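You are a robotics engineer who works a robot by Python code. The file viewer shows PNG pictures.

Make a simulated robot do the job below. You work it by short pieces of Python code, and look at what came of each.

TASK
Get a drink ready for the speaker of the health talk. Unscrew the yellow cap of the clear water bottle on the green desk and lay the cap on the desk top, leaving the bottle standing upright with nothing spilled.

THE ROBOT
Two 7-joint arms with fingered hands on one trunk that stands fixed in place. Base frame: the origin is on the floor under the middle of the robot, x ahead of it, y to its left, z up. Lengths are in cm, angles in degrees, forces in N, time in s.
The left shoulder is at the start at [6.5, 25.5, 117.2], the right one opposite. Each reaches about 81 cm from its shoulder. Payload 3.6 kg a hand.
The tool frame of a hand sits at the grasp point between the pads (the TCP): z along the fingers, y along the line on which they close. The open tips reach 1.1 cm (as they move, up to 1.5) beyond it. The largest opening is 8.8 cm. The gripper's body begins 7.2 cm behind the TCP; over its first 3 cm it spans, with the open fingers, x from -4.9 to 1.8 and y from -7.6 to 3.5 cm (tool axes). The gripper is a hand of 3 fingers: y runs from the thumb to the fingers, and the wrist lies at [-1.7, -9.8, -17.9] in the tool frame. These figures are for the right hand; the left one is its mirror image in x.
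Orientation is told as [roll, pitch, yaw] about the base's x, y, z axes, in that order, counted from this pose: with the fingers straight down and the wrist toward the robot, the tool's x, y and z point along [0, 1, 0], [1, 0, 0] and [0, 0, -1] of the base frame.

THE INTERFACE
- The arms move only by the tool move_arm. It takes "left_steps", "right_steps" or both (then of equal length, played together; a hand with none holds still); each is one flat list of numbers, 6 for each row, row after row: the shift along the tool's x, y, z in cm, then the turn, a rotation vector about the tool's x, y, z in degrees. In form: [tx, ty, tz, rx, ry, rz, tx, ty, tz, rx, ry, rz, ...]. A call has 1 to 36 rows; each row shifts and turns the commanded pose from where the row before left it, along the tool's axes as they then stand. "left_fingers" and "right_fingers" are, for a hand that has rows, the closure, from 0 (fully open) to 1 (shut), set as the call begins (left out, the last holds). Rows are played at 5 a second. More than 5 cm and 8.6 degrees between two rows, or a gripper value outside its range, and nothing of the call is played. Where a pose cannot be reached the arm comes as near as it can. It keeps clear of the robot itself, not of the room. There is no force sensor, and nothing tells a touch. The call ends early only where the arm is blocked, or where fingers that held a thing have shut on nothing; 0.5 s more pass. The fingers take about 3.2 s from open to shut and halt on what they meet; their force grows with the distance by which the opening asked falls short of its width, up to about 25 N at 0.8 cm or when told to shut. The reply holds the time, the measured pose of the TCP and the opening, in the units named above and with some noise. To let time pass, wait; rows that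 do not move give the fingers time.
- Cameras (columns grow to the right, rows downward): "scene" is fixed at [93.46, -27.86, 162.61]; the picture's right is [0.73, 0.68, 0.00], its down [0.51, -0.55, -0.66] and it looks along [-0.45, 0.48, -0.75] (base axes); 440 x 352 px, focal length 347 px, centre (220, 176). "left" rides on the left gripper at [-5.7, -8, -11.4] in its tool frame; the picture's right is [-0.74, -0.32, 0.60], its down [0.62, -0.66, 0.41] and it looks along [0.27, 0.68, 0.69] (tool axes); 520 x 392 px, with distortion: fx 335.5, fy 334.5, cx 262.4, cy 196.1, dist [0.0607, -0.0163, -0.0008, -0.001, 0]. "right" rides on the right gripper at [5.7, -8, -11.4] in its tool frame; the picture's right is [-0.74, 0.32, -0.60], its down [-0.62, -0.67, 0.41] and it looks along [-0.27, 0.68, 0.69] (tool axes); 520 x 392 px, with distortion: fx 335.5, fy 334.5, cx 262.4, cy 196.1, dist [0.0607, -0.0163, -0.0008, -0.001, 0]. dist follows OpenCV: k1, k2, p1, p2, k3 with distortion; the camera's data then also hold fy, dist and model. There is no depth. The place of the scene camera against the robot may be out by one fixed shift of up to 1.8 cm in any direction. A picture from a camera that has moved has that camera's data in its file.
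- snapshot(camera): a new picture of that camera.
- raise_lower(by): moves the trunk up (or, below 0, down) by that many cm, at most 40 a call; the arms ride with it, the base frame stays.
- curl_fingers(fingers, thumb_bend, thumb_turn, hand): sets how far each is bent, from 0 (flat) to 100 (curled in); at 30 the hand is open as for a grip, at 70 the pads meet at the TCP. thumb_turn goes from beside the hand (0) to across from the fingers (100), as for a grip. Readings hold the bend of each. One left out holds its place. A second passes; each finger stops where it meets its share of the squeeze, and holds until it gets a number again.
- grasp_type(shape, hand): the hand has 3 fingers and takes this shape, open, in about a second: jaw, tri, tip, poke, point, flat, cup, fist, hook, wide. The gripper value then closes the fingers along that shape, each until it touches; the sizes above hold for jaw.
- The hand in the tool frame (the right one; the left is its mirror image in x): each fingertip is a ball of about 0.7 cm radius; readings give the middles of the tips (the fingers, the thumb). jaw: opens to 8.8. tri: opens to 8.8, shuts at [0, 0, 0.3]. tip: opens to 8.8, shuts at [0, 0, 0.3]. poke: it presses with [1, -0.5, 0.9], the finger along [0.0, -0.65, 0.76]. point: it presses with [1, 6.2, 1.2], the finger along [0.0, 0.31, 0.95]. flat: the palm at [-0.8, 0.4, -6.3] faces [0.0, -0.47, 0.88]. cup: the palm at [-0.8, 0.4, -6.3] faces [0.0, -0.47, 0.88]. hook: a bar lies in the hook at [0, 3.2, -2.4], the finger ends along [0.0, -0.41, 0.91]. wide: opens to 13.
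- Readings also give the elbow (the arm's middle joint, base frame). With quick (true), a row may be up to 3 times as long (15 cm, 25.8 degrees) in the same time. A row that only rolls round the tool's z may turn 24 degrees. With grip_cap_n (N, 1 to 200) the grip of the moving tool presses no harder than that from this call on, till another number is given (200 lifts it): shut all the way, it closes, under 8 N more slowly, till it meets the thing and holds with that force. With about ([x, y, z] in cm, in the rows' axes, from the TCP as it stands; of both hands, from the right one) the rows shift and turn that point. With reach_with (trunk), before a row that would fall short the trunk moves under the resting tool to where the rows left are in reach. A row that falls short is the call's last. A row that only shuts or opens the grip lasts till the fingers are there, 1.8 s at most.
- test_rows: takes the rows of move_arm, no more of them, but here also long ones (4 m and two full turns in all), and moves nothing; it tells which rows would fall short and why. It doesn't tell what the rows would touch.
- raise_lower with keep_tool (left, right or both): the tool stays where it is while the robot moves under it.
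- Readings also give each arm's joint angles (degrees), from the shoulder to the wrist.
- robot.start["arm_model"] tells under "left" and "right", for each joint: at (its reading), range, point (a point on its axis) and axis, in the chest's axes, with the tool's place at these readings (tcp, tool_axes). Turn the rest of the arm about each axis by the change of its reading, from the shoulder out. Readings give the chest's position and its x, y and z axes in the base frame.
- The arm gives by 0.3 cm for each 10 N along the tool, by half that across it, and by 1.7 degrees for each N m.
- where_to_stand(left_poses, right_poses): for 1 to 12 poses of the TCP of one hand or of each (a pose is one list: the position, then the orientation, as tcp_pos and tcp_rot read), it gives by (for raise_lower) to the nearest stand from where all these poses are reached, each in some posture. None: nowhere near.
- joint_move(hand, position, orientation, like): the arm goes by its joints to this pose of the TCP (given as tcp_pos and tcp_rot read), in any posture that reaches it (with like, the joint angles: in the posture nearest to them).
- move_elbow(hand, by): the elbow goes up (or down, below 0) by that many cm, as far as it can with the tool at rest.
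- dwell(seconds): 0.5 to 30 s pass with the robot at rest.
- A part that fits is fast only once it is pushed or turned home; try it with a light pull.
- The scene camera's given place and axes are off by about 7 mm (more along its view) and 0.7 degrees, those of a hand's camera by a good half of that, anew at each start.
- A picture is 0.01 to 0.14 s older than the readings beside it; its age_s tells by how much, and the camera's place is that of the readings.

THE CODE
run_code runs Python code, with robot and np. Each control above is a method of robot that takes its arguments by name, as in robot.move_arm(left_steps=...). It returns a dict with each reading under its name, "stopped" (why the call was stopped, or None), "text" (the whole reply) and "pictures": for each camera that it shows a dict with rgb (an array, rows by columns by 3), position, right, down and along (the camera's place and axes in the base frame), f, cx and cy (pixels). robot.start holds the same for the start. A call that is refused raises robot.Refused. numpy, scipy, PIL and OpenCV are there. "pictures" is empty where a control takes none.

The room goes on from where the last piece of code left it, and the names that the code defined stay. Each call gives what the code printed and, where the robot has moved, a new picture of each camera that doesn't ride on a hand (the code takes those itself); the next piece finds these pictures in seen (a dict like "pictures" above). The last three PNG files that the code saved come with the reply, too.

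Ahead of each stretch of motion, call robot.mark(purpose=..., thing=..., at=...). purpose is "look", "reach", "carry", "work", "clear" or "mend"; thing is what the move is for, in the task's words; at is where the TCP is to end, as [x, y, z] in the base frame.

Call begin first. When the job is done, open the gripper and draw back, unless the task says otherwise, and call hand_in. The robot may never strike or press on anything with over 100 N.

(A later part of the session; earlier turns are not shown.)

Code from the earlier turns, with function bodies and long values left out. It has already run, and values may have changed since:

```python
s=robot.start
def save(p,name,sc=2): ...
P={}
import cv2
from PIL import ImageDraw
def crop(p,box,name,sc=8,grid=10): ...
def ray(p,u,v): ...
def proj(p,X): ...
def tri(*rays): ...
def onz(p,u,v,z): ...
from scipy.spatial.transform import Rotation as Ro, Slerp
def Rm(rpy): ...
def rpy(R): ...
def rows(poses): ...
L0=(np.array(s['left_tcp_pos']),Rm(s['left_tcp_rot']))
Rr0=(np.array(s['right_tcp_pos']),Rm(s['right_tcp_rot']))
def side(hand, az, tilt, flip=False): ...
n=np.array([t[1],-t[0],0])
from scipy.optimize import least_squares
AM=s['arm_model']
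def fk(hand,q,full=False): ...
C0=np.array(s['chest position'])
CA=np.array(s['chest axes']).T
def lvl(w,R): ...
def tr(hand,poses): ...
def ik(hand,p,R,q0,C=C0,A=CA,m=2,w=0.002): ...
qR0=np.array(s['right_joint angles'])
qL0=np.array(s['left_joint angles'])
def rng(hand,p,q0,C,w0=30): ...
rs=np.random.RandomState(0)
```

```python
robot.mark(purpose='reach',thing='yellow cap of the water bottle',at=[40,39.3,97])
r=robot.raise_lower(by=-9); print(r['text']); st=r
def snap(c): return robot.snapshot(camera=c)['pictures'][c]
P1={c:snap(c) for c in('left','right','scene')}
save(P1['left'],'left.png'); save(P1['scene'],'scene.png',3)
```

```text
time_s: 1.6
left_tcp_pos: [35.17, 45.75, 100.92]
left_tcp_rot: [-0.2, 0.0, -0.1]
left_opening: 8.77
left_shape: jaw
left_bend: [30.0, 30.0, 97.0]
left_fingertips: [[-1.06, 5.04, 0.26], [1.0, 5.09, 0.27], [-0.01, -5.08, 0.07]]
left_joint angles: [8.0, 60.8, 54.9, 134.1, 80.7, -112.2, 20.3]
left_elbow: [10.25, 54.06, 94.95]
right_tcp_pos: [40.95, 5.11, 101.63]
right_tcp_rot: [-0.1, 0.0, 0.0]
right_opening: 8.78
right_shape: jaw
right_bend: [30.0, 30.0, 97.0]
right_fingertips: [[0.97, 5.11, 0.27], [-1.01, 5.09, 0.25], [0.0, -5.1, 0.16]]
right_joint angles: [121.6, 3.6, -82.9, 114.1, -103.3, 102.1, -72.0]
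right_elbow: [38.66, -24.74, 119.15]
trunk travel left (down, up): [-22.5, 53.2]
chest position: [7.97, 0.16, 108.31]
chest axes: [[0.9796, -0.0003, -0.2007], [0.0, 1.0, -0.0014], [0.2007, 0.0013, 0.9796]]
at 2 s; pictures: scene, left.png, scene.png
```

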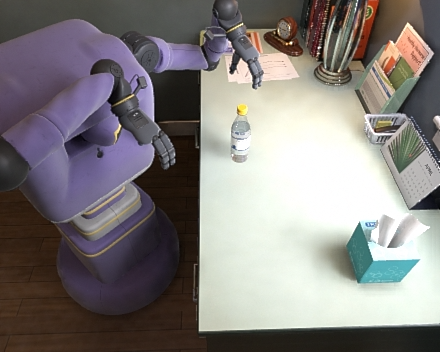

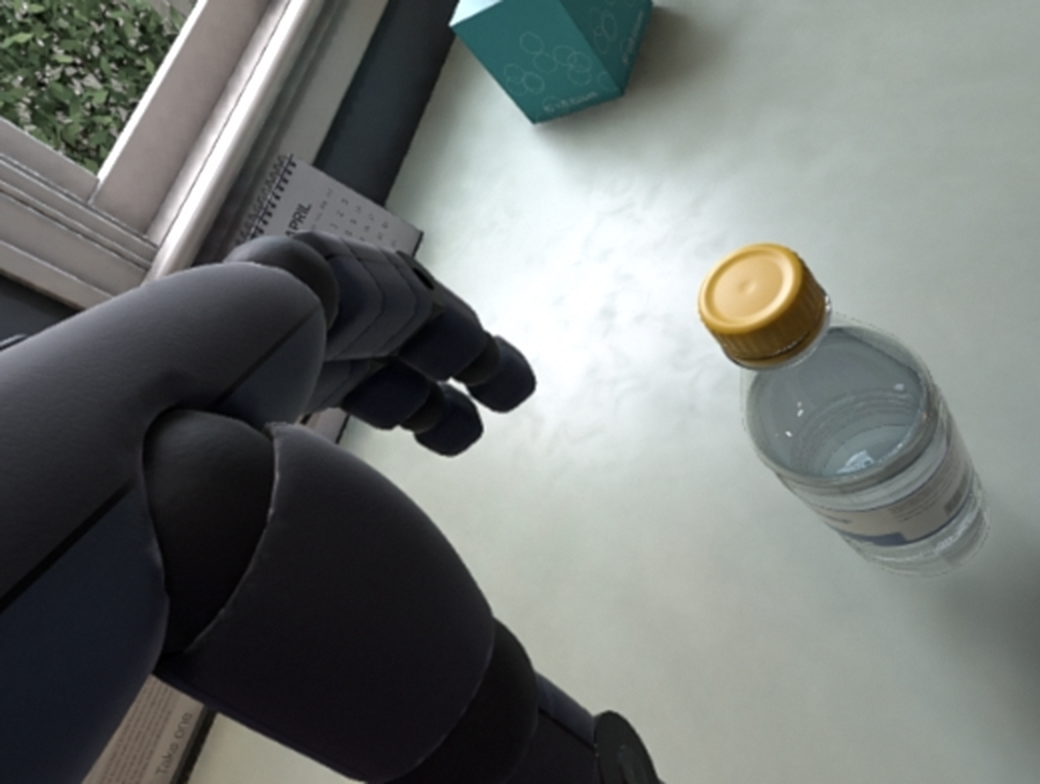

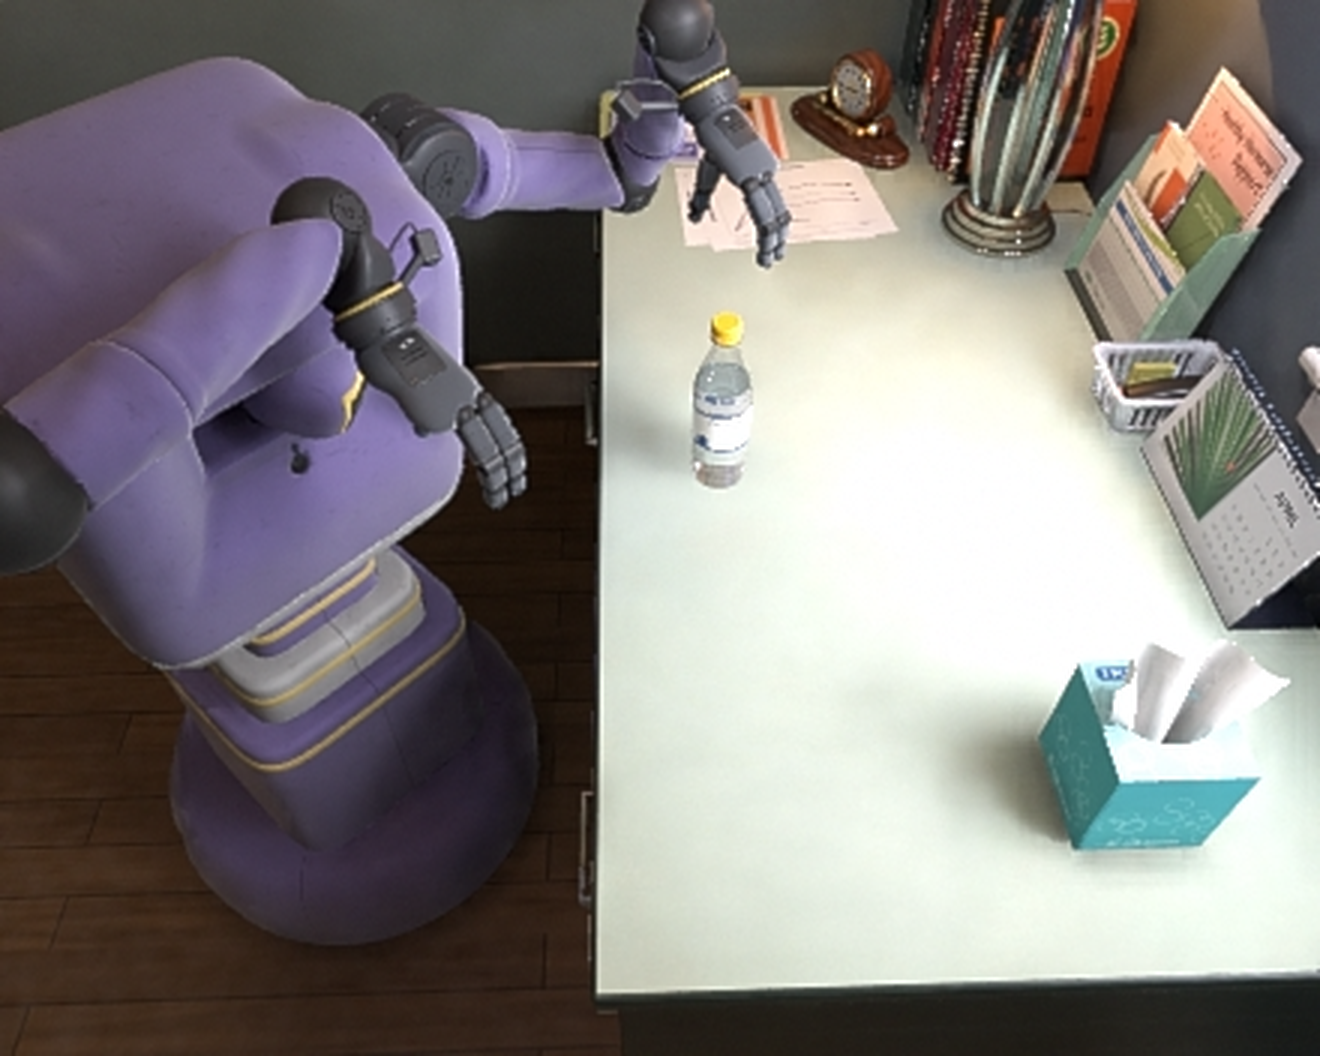

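```python
X,e=tri(ray(P['left'],419.5,207),ray(P1['left'],374.5,143.3)); print(X,e)
print(tri(ray(P['left'],419.5,207),ray(P1['left'],374.5,143.3),ray(P['scene'],241.8,106.7)))
def circ(c,r,N=72):
    a=np.linspace(0,2*np.pi,N); return np.array(c)+r*np.stack([np.cos(a),np.sin(a),0*a],1)
def overlay(p,box,name,cs,sc=6):
    im=crop(p,box,name,sc); d=ImageDraw.Draw(im)
    for c in cs:
        for u,v in proj(p,c):
            x,y=(u-box[0]+.5)*sc,(v-box[1]+.5)*sc; d.ellipse([x-1,y-1,x+1,y+1],fill='red')
    im.save(name)
cs=[circ(X,1.5),circ(X-[0,0,1.7],1.55),circ([X[0],X[1],89],3.1),circ([X[0],X[1],76.3],3.0),X[None]]
overlay(P1['left'],(335,110,505,300),'a.png',cs)
overlay(P['left'],(385,175,520,320),'b.png',cs)
def pose(st,h): return (np.array(st[h+'_tcp_pos']),Rm(st[h+'_tcp_rot']))
L1=pose(st,'left');R1=pose(st,'right')
tips=lambda st,h:pose(st,h)[0]+np.array(st[h+'_fingertips'])@pose(st,h)[1].T
overlay(P1['scene'],(140,50,280,180),'c.png',cs+[tips(st,'left'),tips(st,'right')],7)
```

```text
[39.75578454 38.72429996 96.89806133] [np.float64(0.059057903177695346), np.float64(0.05905790317768879)]
(array([39.84027818, 38.92801045, 97.07772186]), [np.float64(0.20545814241189667), np.float64(0.315889635362422), np.float64(0.518214690643006)])
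at 2 s; pictures: a.png, b.png, c.png
```

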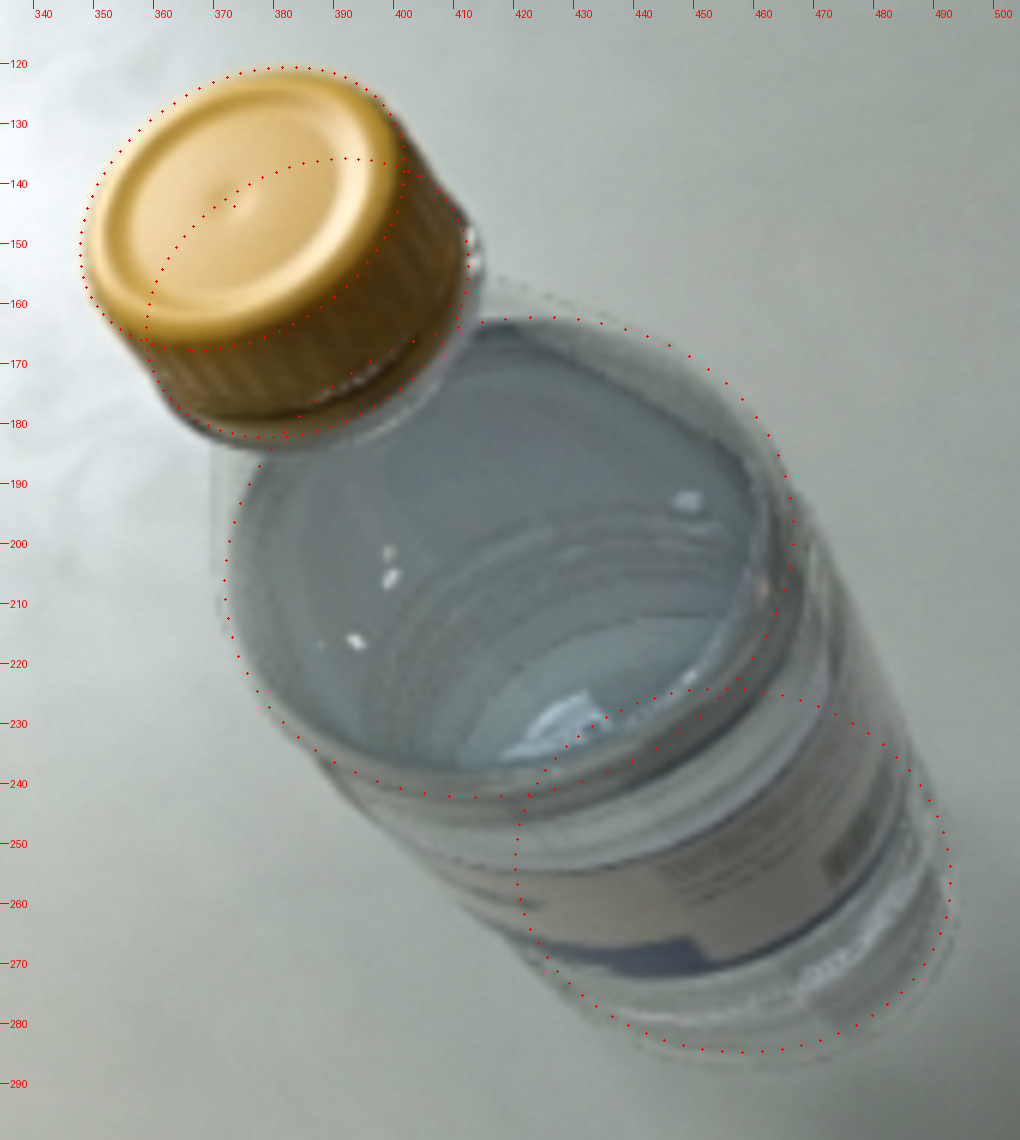

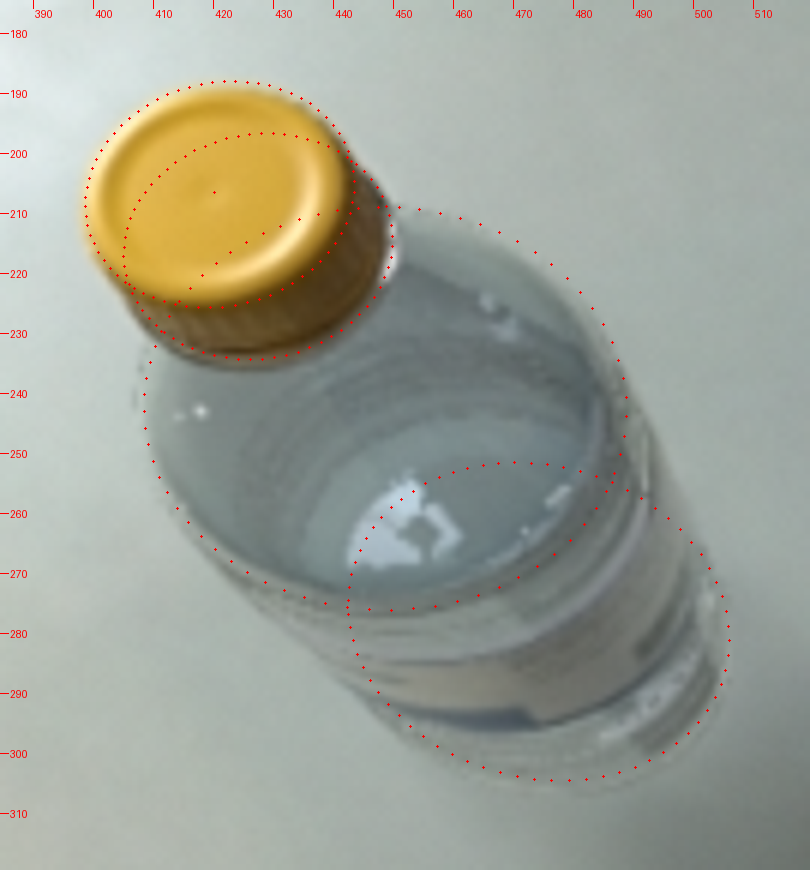

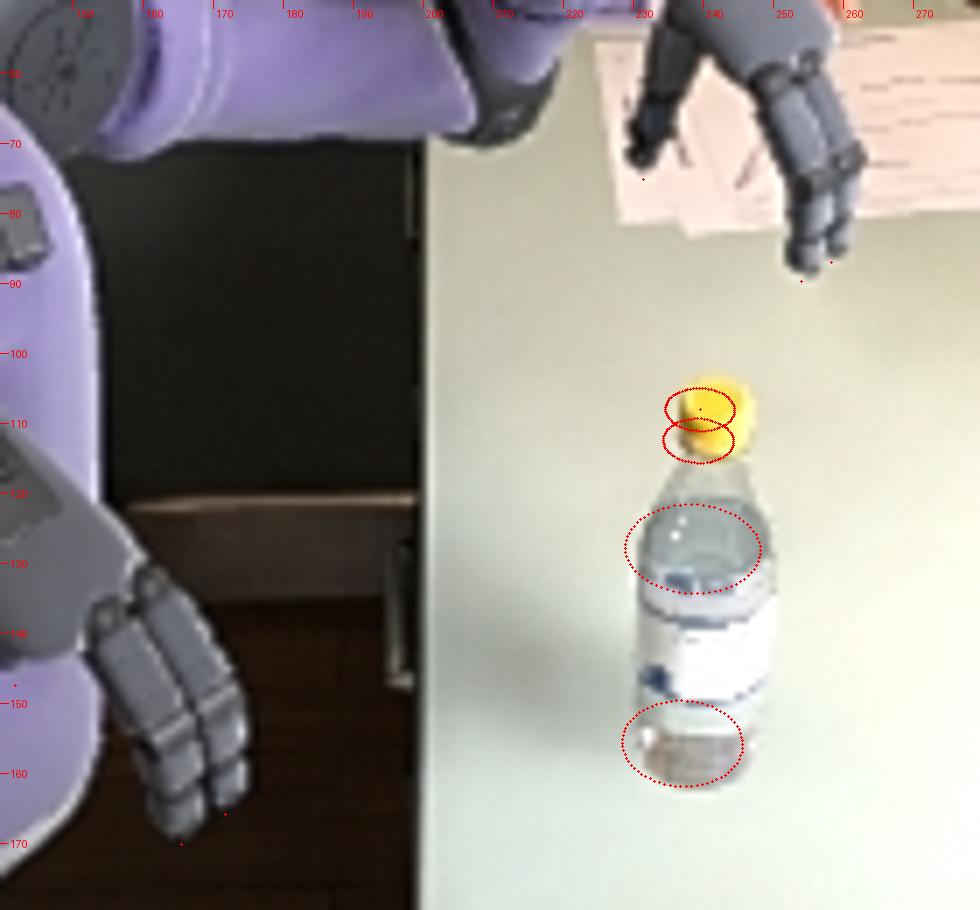

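```python
C1=np.array(st['chest position']); A1=np.array(st['chest axes']).T
B0=np.array([40.0,38.9]); 
for B in([40.8,35.1],[42,35.5]):
  print(B)
  for w0 in(-200,-215):
    ps=[L1,([37.5,42.4,101],Rm([0,0,w0/2])),([*B0,101],Rm([0,0,w0])),([*B0,96.8],Rm([0,0,w0]))]+[([*B,96.8],Rm([0,0,w])) for w in range(w0,135,15)]
    print(' L',w0,len(ps)-1,tr('left',ps)[:230])
  for az in(105,112,118):
    for tilt in(5,10,15,20):
        R=side('right',az,tilt); g=np.array([*B,85.5])+R[:,2]*0.4
        h=np.array([np.cos(np.radians(az)),np.sin(np.radians(az)),0])
        q=np.array(st['right_joint angles'])
        for pp,RR in[((R1[0]+g-10*h)/2,Slerp([0,1],Ro.from_matrix([R1[1],R]))(.5).as_matrix()),(g-10*h,R),(g-5*h,R),(g,R)]:
            q,e=ik('right',pp,RR,q,C1,A1)
        print(' R',az,tilt,np.round(q),round(e,2),tr('right',[R1,(g-10*h,R),(g,R),(g+h,R)])[:130])
overlay(P1['left'],(170,130,300,250),'a.png',[tips(st,'left')[:2]])
```

```text
[40.8, 35.1]
 L -200 26 left hand would fall short: row 19, 20 (row 19: joint 4 at its end (1 is at the shoulder); short by 0.1 cm and 16.0 degrees; another posture of the arm reaches the last pose; with reach_with the robot looks for a place from which 
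 L -215 27 left hand would fall short: row 20, 21 (row 20: joint 4 at its end (1 is at the shoulder); short by 0.2 cm and 12.0 degrees; another posture of the arm reaches the last pose; with reach_with the robot looks for a place from which 
 R 105 5 [  42.  -21.  -66.   66. -162.   11.  -90.] 0.78 right hand would fall short: row 2, 3 (row 2: the arm would meet the robot's body; short by 3.9 cm and 0.0 degrees; another postur
 R 105 10 [  43.  -21.  -66.   68. -162.   17.  -92.] 0.91 right hand would fall short: row 2, 3 (row 2: the arm would meet the robot's body; short by 3.8 cm and 0.0 degrees; another postur
 R 105 15 [  45.  -21.  -67.   70. -162.   23.  -93.] 1.15 right hand would fall short: row 2, 3 (row 2: the arm would meet the robot's body; short by 3.9 cm and 0.0 degrees; another postur
 R 105 20 [  49.  -21.  -69.   70. -162.   29.  -91.] 1.39 right hand would fall short: row 2, 3 (row 2: the arm would meet the robot's body; short by 4.3 cm and 0.0 degrees; another postur
 R 112 5 [  55.  -20.  -78.   61. -156.    4.  -79.] 0.0 every row is in reach
 R 112 10 [  58.  -19.  -80.   64. -161.   10.  -73.] 0.0 every row is in reach
 R 112 15 [  61.  -19.  -83.   66. -162.   15.  -69.] 0.0 every row is in reach
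 R 112 20 [  64.  -19.  -84.   67. -159.   20.  -72.] 0.0 every row is in reach
 R 118 5 [  66.  -20.  -91.   56. -142.   -5.  -75.] 0.0 every row is in reach
 R 118 10 [  60.  -20.  -80.   59.  -99.    8. -133.] 0.0 every row is in reach
 R 118 15 [  70.  -19.  -91.   61. -141.    6.  -79.] 0.0 every row is in reach
 R 118 20 [  72.  -19.  -91.   63. -139.   12.  -81.] 0.0 every row is in reach
[42, 35.5]
 L -200 26 every row is in reach
 L -215 27 every row is in reach
 R 105 5 [  46.  -21.  -68.   64. -162.    9.  -86.] 1.06 right hand would fall short: row 2, 3 (row 2: the arm would meet the robot's body; short by 3.4 cm and 0.0 degrees; another postur
 R 105 10 [  47.  -21.  -68.   65. -162.   15.  -88.] 1.03 right hand would fall short: row 2, 3 (row 2: the arm would meet the robot's body; short by 3.0 cm and 0.0 degrees; another postur
 R 105 15 [  50.  -21.  -69.   67. -162.   21.  -88.] 1.11 right hand would fall short: row 2, 3 (row 2: the arm would meet the robot's body; short by 3.0 cm and 0.0 degrees; another postur
 R 105 20 [  54.  -21.  -72.   67. -162.   26.  -85.] 1.2 right hand would fall short: row 2, 3 (row 2: the arm would meet the robot's body; short by 3.1 cm and 0.0 degrees; another postur
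 R 112 5 [  58.  -21.  -80.   57. -152.    1.  -79.] 0.0 every row is in reach
 R 112 10 [  61.  -20.  -83.   60. -162.    7.  -68.] 0.0 every row is in reach
 R 112 15 [  65.  -20.  -85.   62. -161.   12.  -65.] 0.0 every row is in reach
 R 112 20 [  66.  -20.  -85.   63. -156.   18.  -73.] 0.0 every row is in reach
 R 118 5 [  67.  -21.  -91.   52. -158.   -7.  -58.] 0.21 every row is in reach
 R 118 10 [  64.  -21.  -84.   54.  -71.    6. -156.] 0.02 every row is in reach
 R 118 15 [  65.  -21.  -82.   57. -107.   10. -122.] 0.0 every row is in reach
 R 118 20 [  73.  -20.  -92.   59. -128.    9.  -90.] 0.0 every row is in reach
at 2 s; pictures: scene, a.png
```

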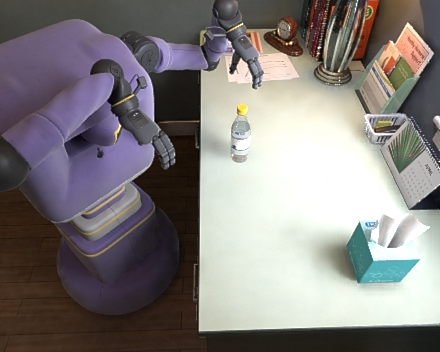

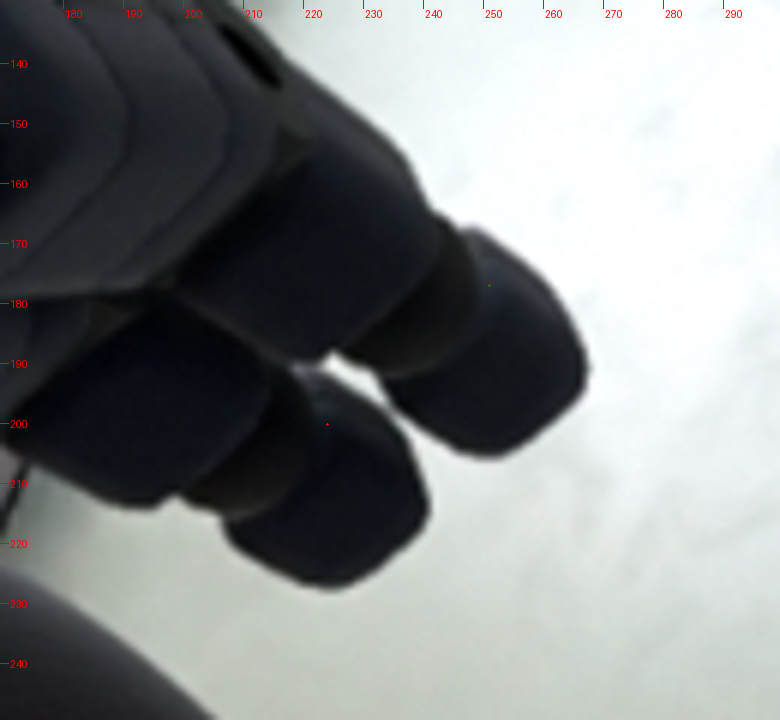

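```python
def prof(N,ramp=3):
    v=np.ones(N)
    for i in range(min(ramp,N//2)): v[i]=v[-1-i]=(i+1)/(ramp+1)
    return np.r_[0,np.cumsum(v)/v.sum()]
def bez(P,t):
    P=[np.array(p,float) for p in P]
    while len(P)>1: P=[a*(1-t)+b*t for a,b in zip(P[:-1],P[1:])]
    return P[0]
def sl(Ra,Rb,t): return Slerp([0,1],Ro.from_matrix([Ra,Rb]))(float(np.clip(t,0,1))).as_matrix()
AZ=113; RG=side('right',AZ,15); hdir=np.array([np.cos(np.radians(AZ)),np.sin(np.radians(AZ)),0])
G=np.array([42.2,35.3,85.5])
T=prof(28)
W0=-210
lp=[(bez([L1[0],[40.2,38.9,100.7]],t),Rm(np.array(st['left_tcp_rot'])*(1-t)+np.array([0,0,W0])*t)) for t in T]
rp=[(bez([R1[0],G-18*hdir+[0,0,2],G-5*hdir],t),sl(R1[1],RG,np.sin(min(t/0.85,1)*np.pi/2))) for t in T]
tt=robot.test_rows(left_steps=rows(lp),right_steps=rows(rp))['text']; print(tt)
if 'fall short' not in tt:
    robot.mark(purpose='reach',thing='yellow cap (left hand) and water bottle (right hand)',at=[40.2,38.9,100.7])
    st=robot.move_arm(left_steps=rows(lp),right_steps=rows(rp)); print(st['text'])
    cmdL,cmdR=lp[-1],rp[-1]
    P2={c:snap(c) for c in('left','right','scene')}; st2=st
    save(P2['left'],'left.png'); save(P2['right'],'right.png'); save(P2['scene'],'scene.png',3)
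```

```text
every row is in reach
left fingertips at the last pose, as now bent (base frame): [[36.3, 42.2, 100.3], [35.3, 40.5, 100.3], [44.6, 36.2, 100.5]]
right fingertips at the last pose, as now bent (base frame): [[48.6, 33.0, 86.5], [48.8, 32.6, 84.6], [39.4, 28.6, 85.6]]
time_s: 8.2
left_tcp_pos: [40.06, 38.77, 100.38]
left_tcp_rot: [-0.2, -0.3, 149.8]
left_opening: 8.77
left_shape: jaw
left_bend: [30.0, 30.0, 97.0]
left_fingertips: [[-1.06, 5.04, 0.26], [1.0, 5.09, 0.27], [-0.01, -5.08, 0.07]]
left_joint angles: [-27.0, 127.8, 42.5, 108.6, 123.8, -115.5, -168.1]
left_elbow: [24.19, 49.05, 122.87]
right_tcp_pos: [44.13, 30.6, 85.49]
right_tcp_rot: [74.9, 0.2, 22.7]
right_opening: 8.78
right_shape: jaw
right_bend: [30.0, 30.0, 97.0]
right_fingertips: [[0.97, 5.11, 0.27], [-1.01, 5.09, 0.25], [0.0, -5.1, 0.16]]
right_joint angles: [65.6, -9.2, -83.7, 72.9, -150.2, 13.2, -75.8]
right_elbow: [34.39, -17.43, 90.56]
left joints allow a turn about the tool's z of: [0.0, -350.0]
right joints allow a turn about the tool's z of: [80.0, -60.0]
trunk travel left (down, up): [-22.5, 53.2]
chest position: [8.0, 0.22, 108.32]
chest axes: [[0.9795, -0.0003, -0.2015], [0.0, 1.0, -0.0014], [0.2015, 0.0013, 0.9795]]
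at 8 s; pictures: scene, left.png, right.png, scene.png
```

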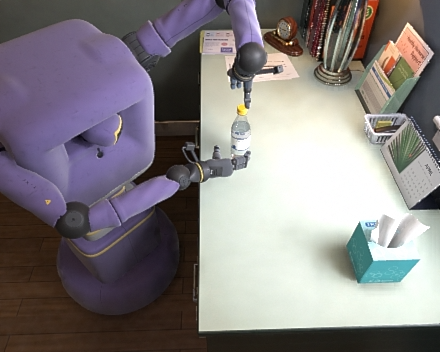

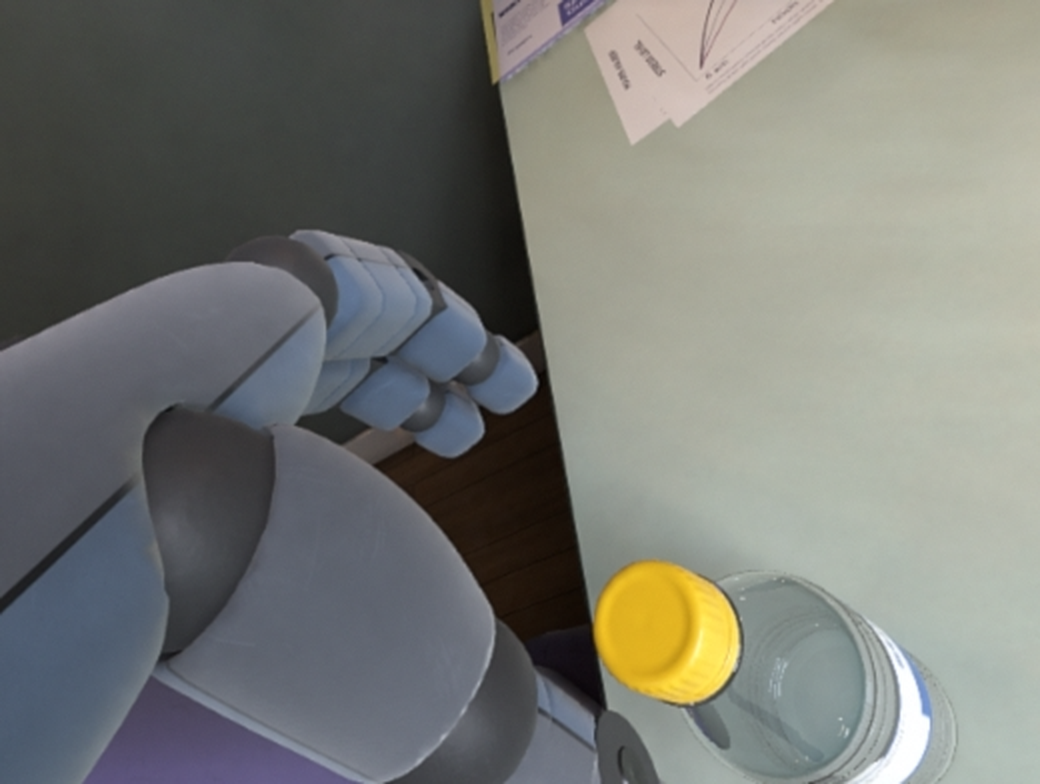

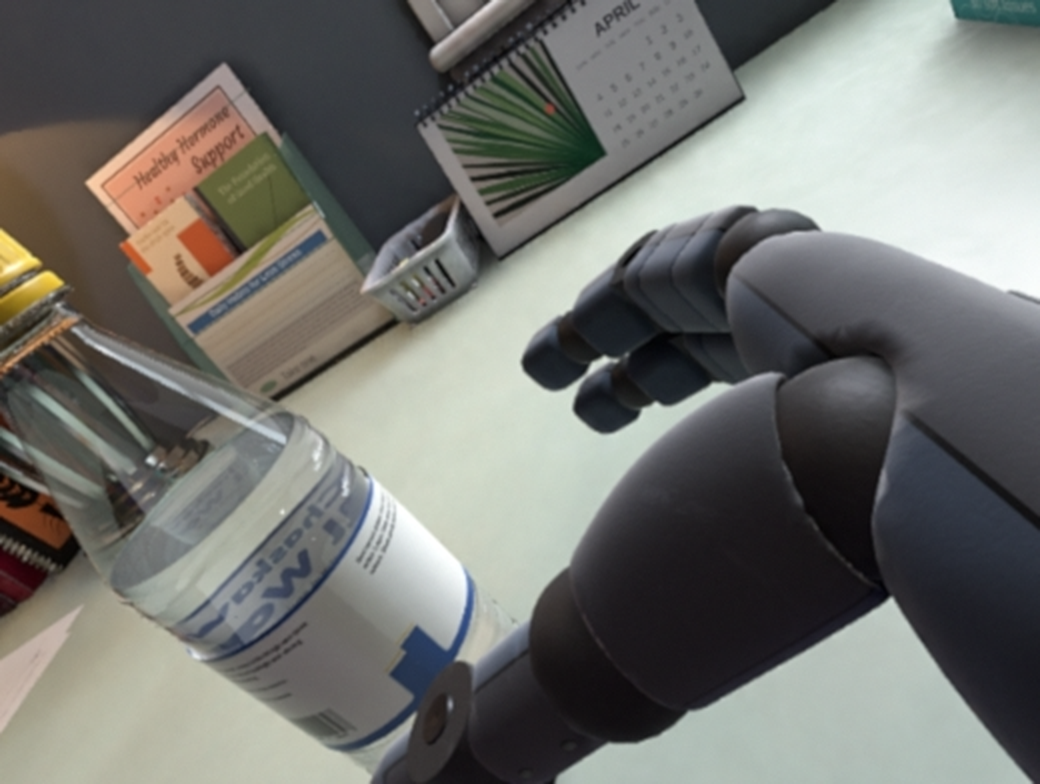

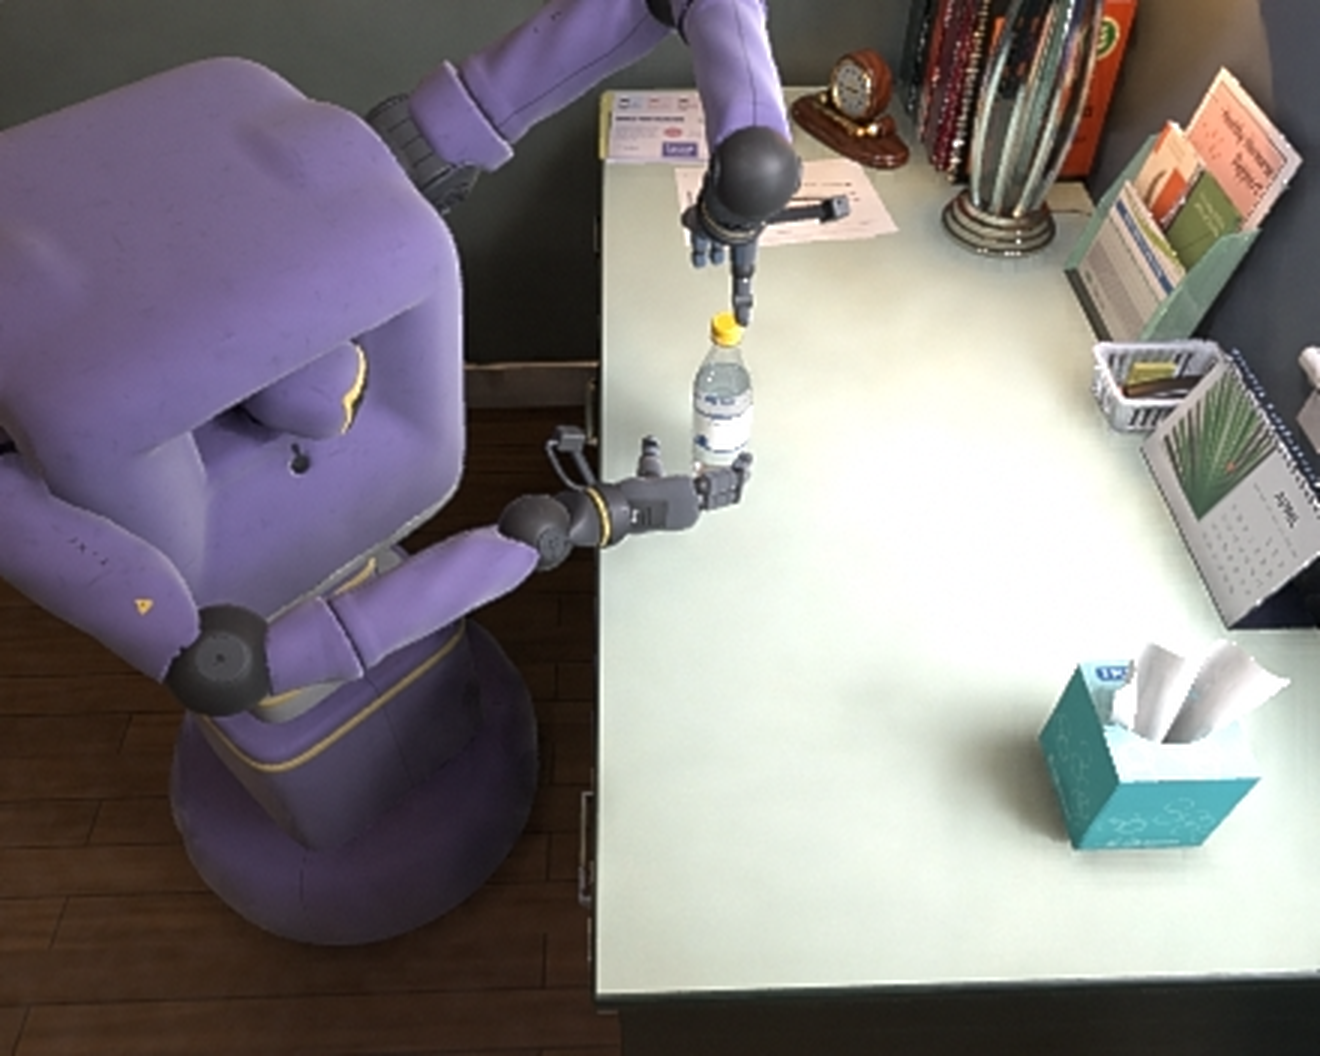

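```python
obs=[(P['left'],(419.7,207.3)),(P1['left'],(374.5,143.6)),(P2['left'],(323,312))]
X,e=tri(*[ray(p,*uv) for p,uv in obs]); print(X,e)
def adj(p,d):
    M=np.stack([p['right'],p['down'],p['along']],1); q=dict(p); q['position']=p['position']+M@d[:3]
    M=M@Ro.from_rotvec(d[3:6],degrees=True).as_matrix(); q['right'],q['down'],q['along']=M.T; return q
def f(x): return np.r_[np.concatenate([(proj(adj(p,x[3:]),x[:3])[0]-uv)/1.0 for p,uv in obs]),x[3:6]/0.3,x[6:9]/0.3]
r=least_squares(f,np.r_[X,np.zeros(6)]); print(r.x.round(2),r.fun.round(2)); X=r.x[:3]; dL=r.x[3:]
cs=[circ(X,1.45),circ(X,1.1),circ(X-[0,0,1.5],1.55),circ([X[0],X[1],87],3.15),circ([X[0],X[1],80],3.15),circ([X[0],X[1],76.3],3.0),X[None]]
overlay(adj(P2['left'],dL),(285,265,490,392),'a.png',cs,5)
overlay(P2['right'],(0,100,280,392),'b.png',cs,4)
```

```text
[40.76203038 38.36354551 95.39139737] [np.float64(0.4017035971342387), np.float64(0.24368835293295002), np.float64(0.5267177827996845)]
[ 4.085e+01  3.844e+01  9.632e+01 -7.000e-02 -4.600e-01  3.400e-01
  3.200e-01 -4.000e-02 -1.700e-01] [ 0.06 -1.39  0.03  0.93 -0.09 -0.13 -0.23 -1.53  1.13  1.06 -0.14 -0.58]
at 8 s; pictures: a.png, b.png
```

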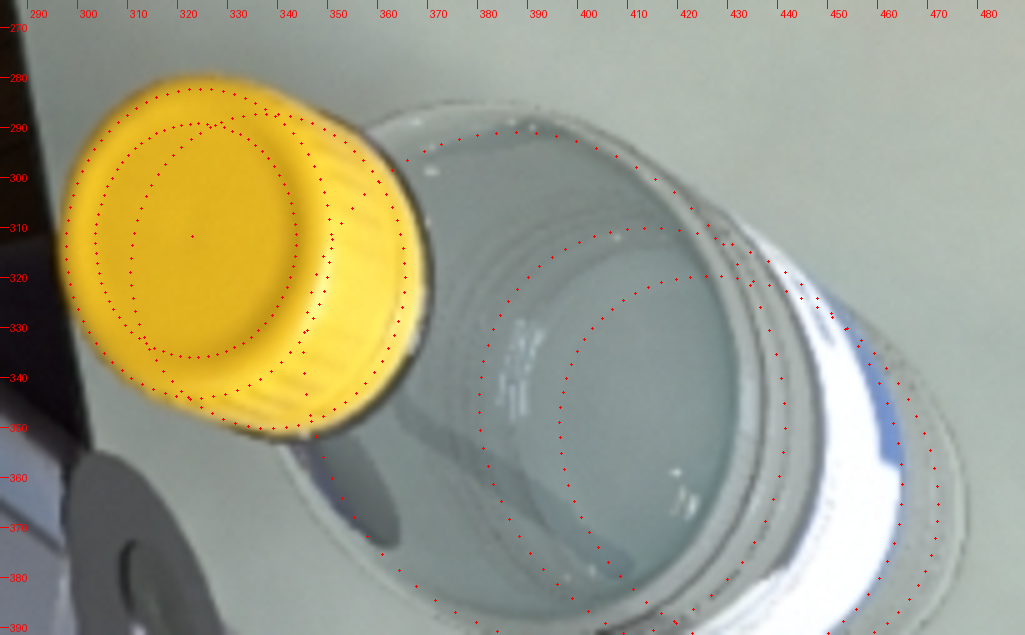

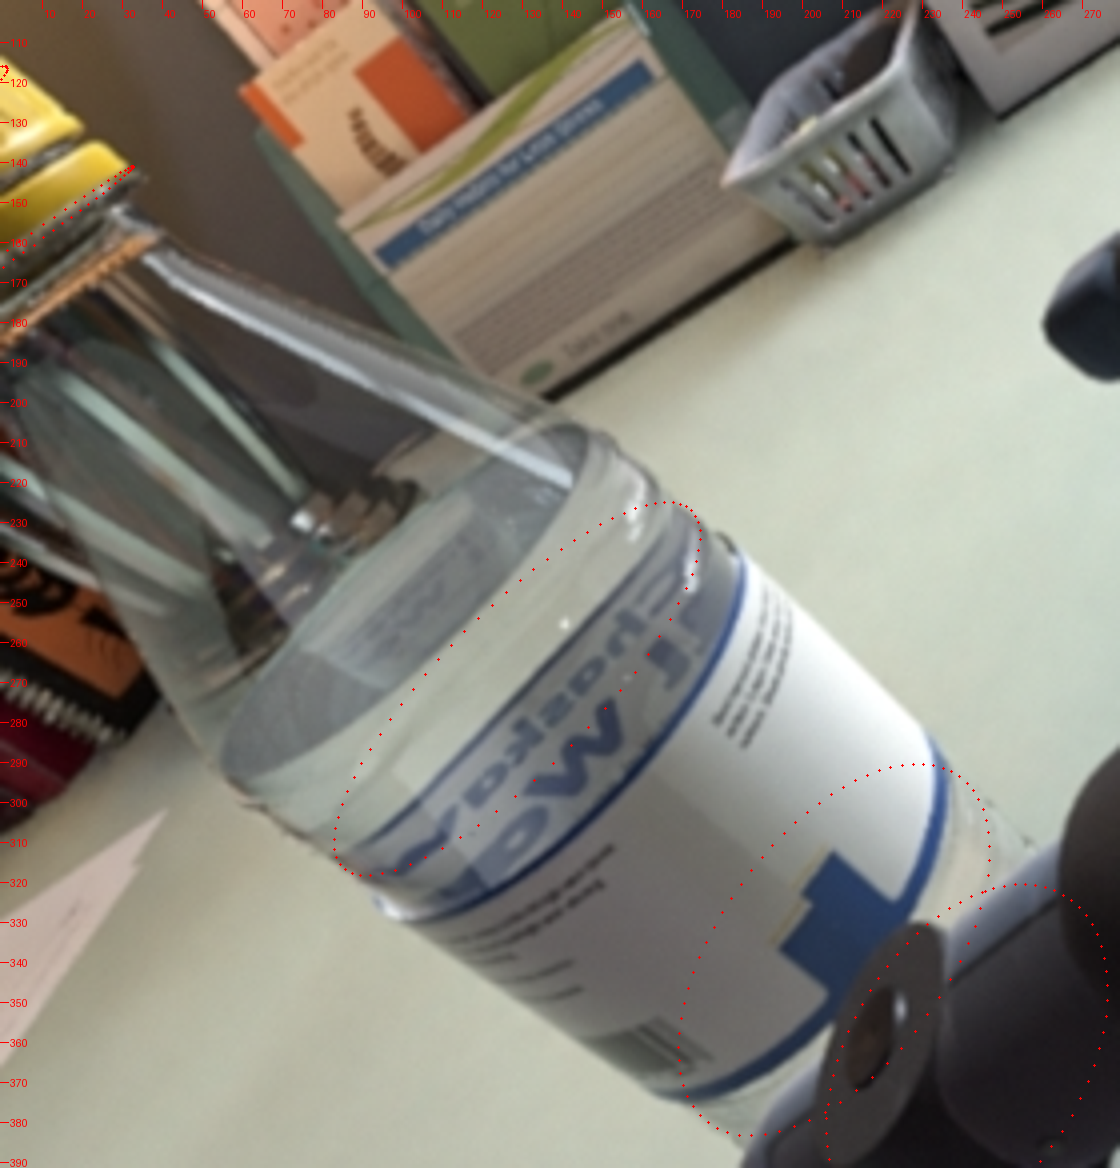

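```python
def capcontour(p,box):
    a=p['rgb'].astype(float); up=4
    x0,y0,x1,y1=box; a=cv2.resize(a[y0:y1,x0:x1],None,fx=up,fy=up,interpolation=cv2.INTER_CUBIC)
    m=(((a[...,0]-a[...,2])/(a[...,0]+10))>0.3).astype(np.uint8)
    c=max(cv2.findContours(m,cv2.RETR_EXTERNAL,cv2.CHAIN_APPROX_NONE)[0],key=cv2.contourArea)
    h=cv2.convexHull(c); m[:]=0; cv2.fillPoly(m,[h],1)
    c=max(cv2.findContours(m,cv2.RETR_EXTERNAL,cv2.CHAIN_APPROX_NONE)[0],key=cv2.contourArea)[:,0]
    c=c[np.linspace(0,len(c)-1,30).astype(int)]
    return (c+.5)/up-.5+[x0,y0]
from scipy.spatial import ConvexHull
def hulld(pts2,q):
    eq=ConvexHull(pts2).equations; return (np.array(q)@eq[:,:2].T+eq[:,2]).max(1)
CC=[(P['left'],capcontour(P['left'],(385,175,470,250))),(P1['left'],capcontour(P1['left'],(335,110,430,200))),(P2['left'],capcontour(P2['left'],(285,265,385,365)))]
pts=[ # static features
 [(P['scene'],'s',198.3,331),(P['right'],'r',268,235.5)],
 [(P['scene'],'s',357.7,282.3),(P['right'],'r',167.3,49),(P['left'],'l',346,37)],
 [(P['scene'],'s',346.5,245),(P['right'],'r',110,32),(P['left'],'l',333,79),(P1['left'],'l',312,46.7)],
 [(P['left'],'l',290.3,88.7),(P1['left'],'l',266.5,61.3)],
 [(P['left'],'l',238,137.5),(P1['left'],'l',211.5,116),(P2['right'],'r',372.5,49),(P['scene'],'s',408.5,208.5)],
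 [(P2['left'],'l',338.3,63.3),(P['scene'],'s',237.5,83),(P2['right'],'r',41,302.5)][:2],
 [(P2['left'],'l',316,72),(P['scene'],'s',228,81.5)],
]
tl=tips(st2,'left');trr=tips(st2,'right')
known=[(P2['left'],'l',tl[0],(253,189)),(P2['left'],'l',tl[1],(226.5,212.5)),(P2['right'],'r',trr[0],(276,178)),(P2['right'],'r',trr[1],(301,201))]
x0=np.r_[40.8,38.5,96.8,1.55,1.9,3.2,np.zeros(18),np.concatenate([tri(*[ray(p,u,v) for p,_,u,v in o])[0] for o in pts])]
def capmodel(c,r,h): return np.r_[circ(c,r-.2,40),circ(c-[0,0,.08],r-.08,40),circ(c-[0,0,.25],r-.02,40),circ(c-[0,0,h],r+.02,40)]
def f(x):
    D={'l':x[6:12],'r':x[12:18],'s':x[18:24]}; c=x[:3]; out=[]
    for p,q in CC: out.append(hulld(proj(adj(p,D['l']),capmodel(c,x[3],x[4])),q)/2.5)
    out.append((proj(adj(P['scene'],D['s']),c)[0]-[241.8,106.7])/.7)
    body=np.r_[circ([c[0],c[1],88],x[5]),circ([c[0],c[1],78],x[5])]
    out.append(hulld(proj(adj(P2['right'],D['r']),body),[(187,240),(229,281),(100,329),(160,371)])/1.)
    out.append(hulld(proj(adj(P1['left'],D['l']),body),[(399,249),(417,265),(473,207),(484,230)])/1.)
    out.append(hulld(proj(adj(P2['left'],D['l']),body),[(432,308),(448,322)])/1.)
    ring=proj(adj(P2['right'],D['r']),circ(c-[0,0,x[4]],x[3]+.02,720)); out.append((ring[np.argmax(ring[:,0]-.6*ring[:,1])]-[31,141.5])/2)
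    for i,o in enumerate(pts):
        for p,k,u,v in o: out.append((proj(adj(p,D[k]),x[24+3*i:27+3*i])[0]-[u,v])/1.)
    zz=x[26::3]; out.append((zz-zz.mean())/.15)
    for p,k,Xk,uv in known: out.append((proj(adj(p,D[k]),Xk)[0]-uv)/3)
    out+= [D['l']/.3,D['r']/.3,D['s']/[.9,.9,1.2,.5,.5,.5]]
    return np.concatenate(out)
r=least_squares(f,x0,diff_step=None); np.set_printoptions(suppress=True,precision=2,linewidth=160)
print(r.x[:6],'\n',r.x[6:24].reshape(3,6),'\n',r.x[24:].reshape(-1,3)); print(np.sqrt(np.diag(np.linalg.inv(r.jac.T@r.jac)))[:6]); print(r.fun[90:])
BA=r.x; dL,dR,dS=BA[6:12],BA[12:18],BA[18:24]; X=BA[:3]
cs=[capmodel(X,BA[3],BA[4]),circ([X[0],X[1],86],BA[5]),circ([X[0],X[1],81],BA[5]),X[None]]
overlay(adj(P2['left'],dL),(285,265,490,392),'a.png',cs,5)
overlay(adj(P2['right'],dR),(0,100,280,392),'b.png',cs,4)
```

```text
[40.56 38.57 97.23  1.59  2.49  3.22] 
 [[-0.13 -0.43  0.4   0.24  0.11 -0.35]
 [-0.12  0.28 -0.02  0.    0.02  0.21]
 [-0.01  0.05  0.22 -0.3  -0.09  0.24]] 
 [[ 71.36 -11.98  75.29]
 [ 93.37  24.98  75.25]
 [ 85.63  32.69  75.3 ]
 [ 93.54  40.41  75.28]
 [ 93.38  56.8   75.28]
 [ 11.18  71.74  75.28]
 [  7.33  70.05  75.28]]
[0.03 0.03 0.13 0.03 0.12 0.03]
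[-0.26 -0.73  0.68  0.91 -0.23  0.29 -0.36 -1.19 -1.22 -0.58  1.48 -0.08  0.94 -0.29  0.46 -0.04  0.1   0.36  0.03 -0.19  0.25 -0.42  0.39  0.11 -0.34  0.24
  0.42 -0.28  0.68  0.23 -0.58  0.35 -0.04  0.27  0.01 -0.25  0.25  0.35  0.06 -0.2  -0.48 -0.24  0.    0.67 -0.07 -0.14 -0.06  0.44 -0.12 -0.03  0.22  0.17
  0.05 -0.18  0.15 -0.02  0.    0.02 -0.02  0.49 -0.17  0.1  -0.34  0.19 -0.6   0.49 -0.73 -0.44 -1.44  1.34  0.79  0.37 -1.17 -0.41  0.92 -0.08  0.    0.08
  0.7  -0.02  0.06  0.18 -0.6  -0.18  0.48]
at 8 s; pictures: a.png, b.png
```

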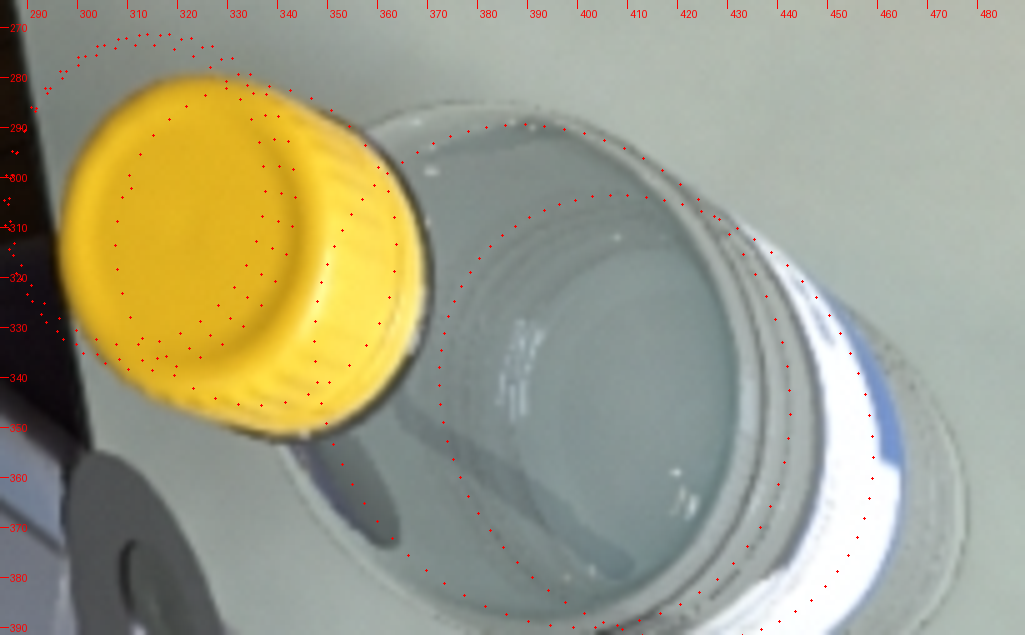

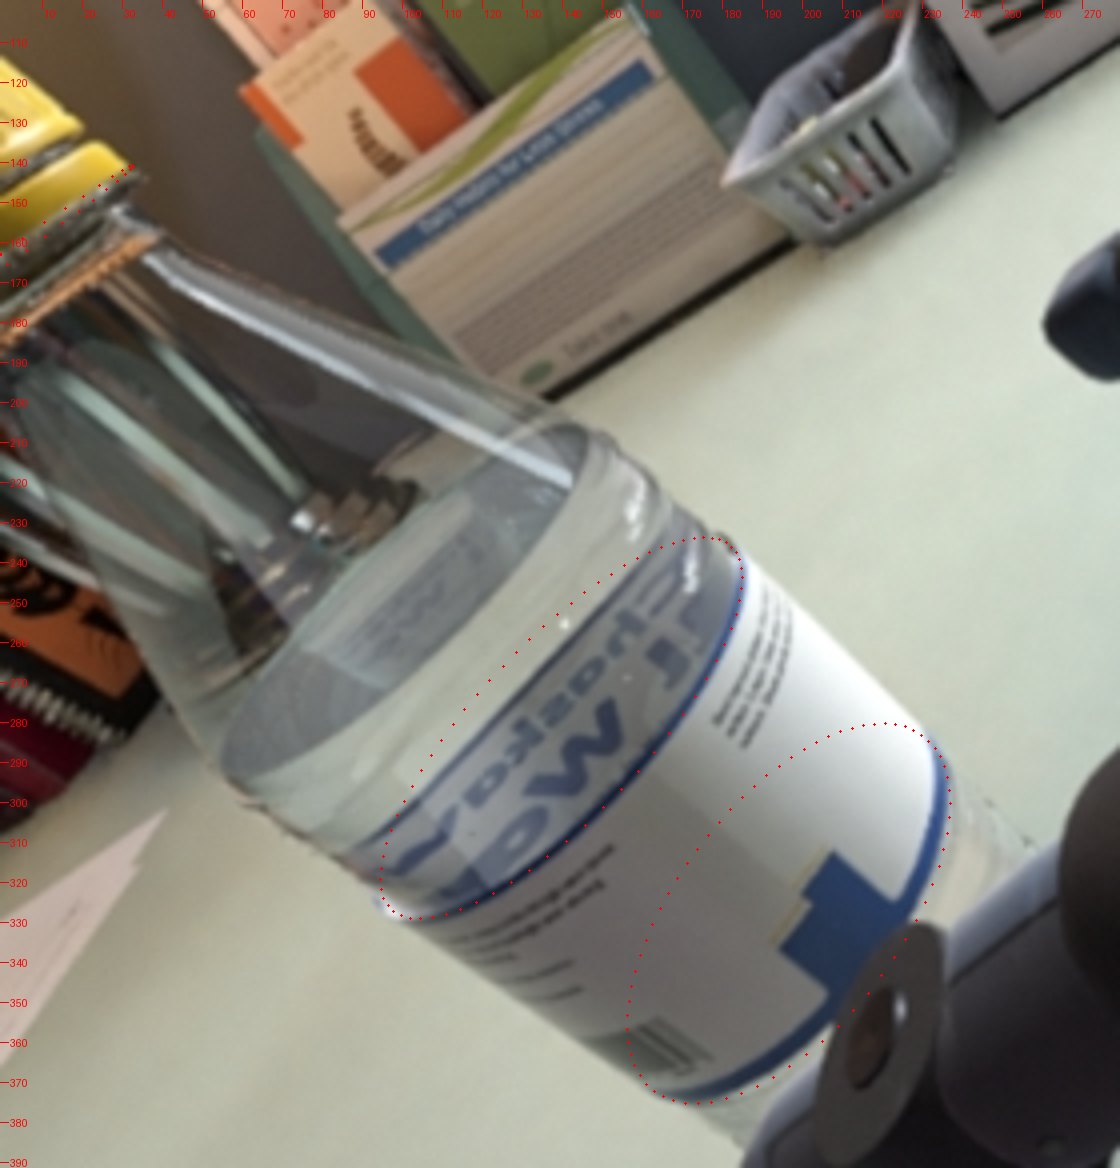

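```python
pp=dict(P2['left']); a=pp['rgb'].copy(); a[a[...,0]<110]=128; pp['rgb']=a
CC[2]=(P2['left'],capcontour(pp,(285,265,385,365)))
r=least_squares(f,x0)
print(r.x[:6],'\n',r.x[6:24].reshape(3,6),'\n',r.x[24:].reshape(-1,3)); print(np.sqrt(np.diag(np.linalg.inv(r.jac.T@r.jac)))[:6]); print(r.fun)
BA=r.x; dL,dR,dS=BA[6:12],BA[12:18],BA[18:24]; X=BA[:3]
cs=[capmodel(X,BA[3],BA[4]),circ([X[0],X[1],86],BA[5]),circ([X[0],X[1],81],BA[5]),X[None]]
overlay(adj(P2['left'],dL),(285,265,490,392),'a.png',cs,5)
overlay(adj(P2['right'],dR),(0,100,280,392),'b.png',cs,4)
overlay(adj(P1['left'],dL),(335,110,505,300),'c.png',cs+[circ(X-[0,0,1.4],1.55)],5)
```

```text
[40.82 38.54 96.51  1.58  1.78  3.22] 
 [[-0.13 -0.48  0.54  0.23  0.13 -0.24]
 [-0.02  0.08  0.16 -0.09  0.05  0.19]
 [ 0.1   0.78  0.35 -0.16 -0.07  0.08]] 
 [[ 71.76 -12.12  75.1 ]
 [ 93.66  24.9   75.06]
 [ 85.92  32.62  75.1 ]
 [ 93.72  40.37  75.09]
 [ 93.57  56.81  75.13]
 [ 11.11  71.83  75.1 ]
 [  7.26  70.14  75.09]]
[0.03 0.03 0.13 0.03 0.13 0.03]
[-0.24 -0.32 -0.52 -0.72 -0.59 -0.44 -0.24 -0.07 -0.02 -0.11 -0.03 -0.3  -0.12 -0.05 -0.07  0.15  0.2   0.06  0.02 -0.17 -0.25 -0.35 -0.14 -0.21 -0.13 -0.13
 -0.13 -0.13 -0.32 -0.26  0.21  0.13 -0.01 -0.25 -0.41 -0.53 -0.73 -0.49 -0.18 -0.22 -0.31 -0.37 -0.45 -0.44 -0.23 -0.16 -0.06 -0.21 -0.11 -0.15 -0.2  -0.37
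 -0.29 -0.1  -0.04 -0.06  0.13  0.2   0.17  0.2   0.26  0.3   0.36  0.34  0.44  0.36  0.27  0.32  0.45  0.45  0.32  0.32  0.42  0.49  0.42  0.37  0.42  0.45
  0.42  0.    0.29  0.22  0.29  0.19  0.07  0.25  0.23  0.2   0.07  0.25  0.03  0.37  0.07  0.33 -0.29  0.31  0.42 -0.43 -0.93 -0.36  1.26 -0.4   0.62 -0.72
  0.15  0.02  0.    0.13  0.09 -0.25 -0.01 -0.15  0.14 -0.24 -0.26  0.1   0.09  0.06  0.5  -0.08 -0.73  0.15 -0.04  0.22  0.02 -0.22  0.13  0.4  -0.07 -0.08
  0.04  0.01  0.05  0.32  0.1   0.02 -0.2  -0.14  0.05  0.14  0.1  -0.43  0.04 -0.24  0.   -0.02  0.22  0.01 -0.02  0.41  0.1  -0.04 -0.01 -0.46  0.34 -0.05
  0.26 -0.43 -1.59  1.8   0.78  0.44 -0.81 -0.06  0.28  0.53 -0.31  0.16  0.62  0.11  0.86  0.29 -0.33 -0.13  0.16]
at 8 s; pictures: a.png, b.png, c.png
```

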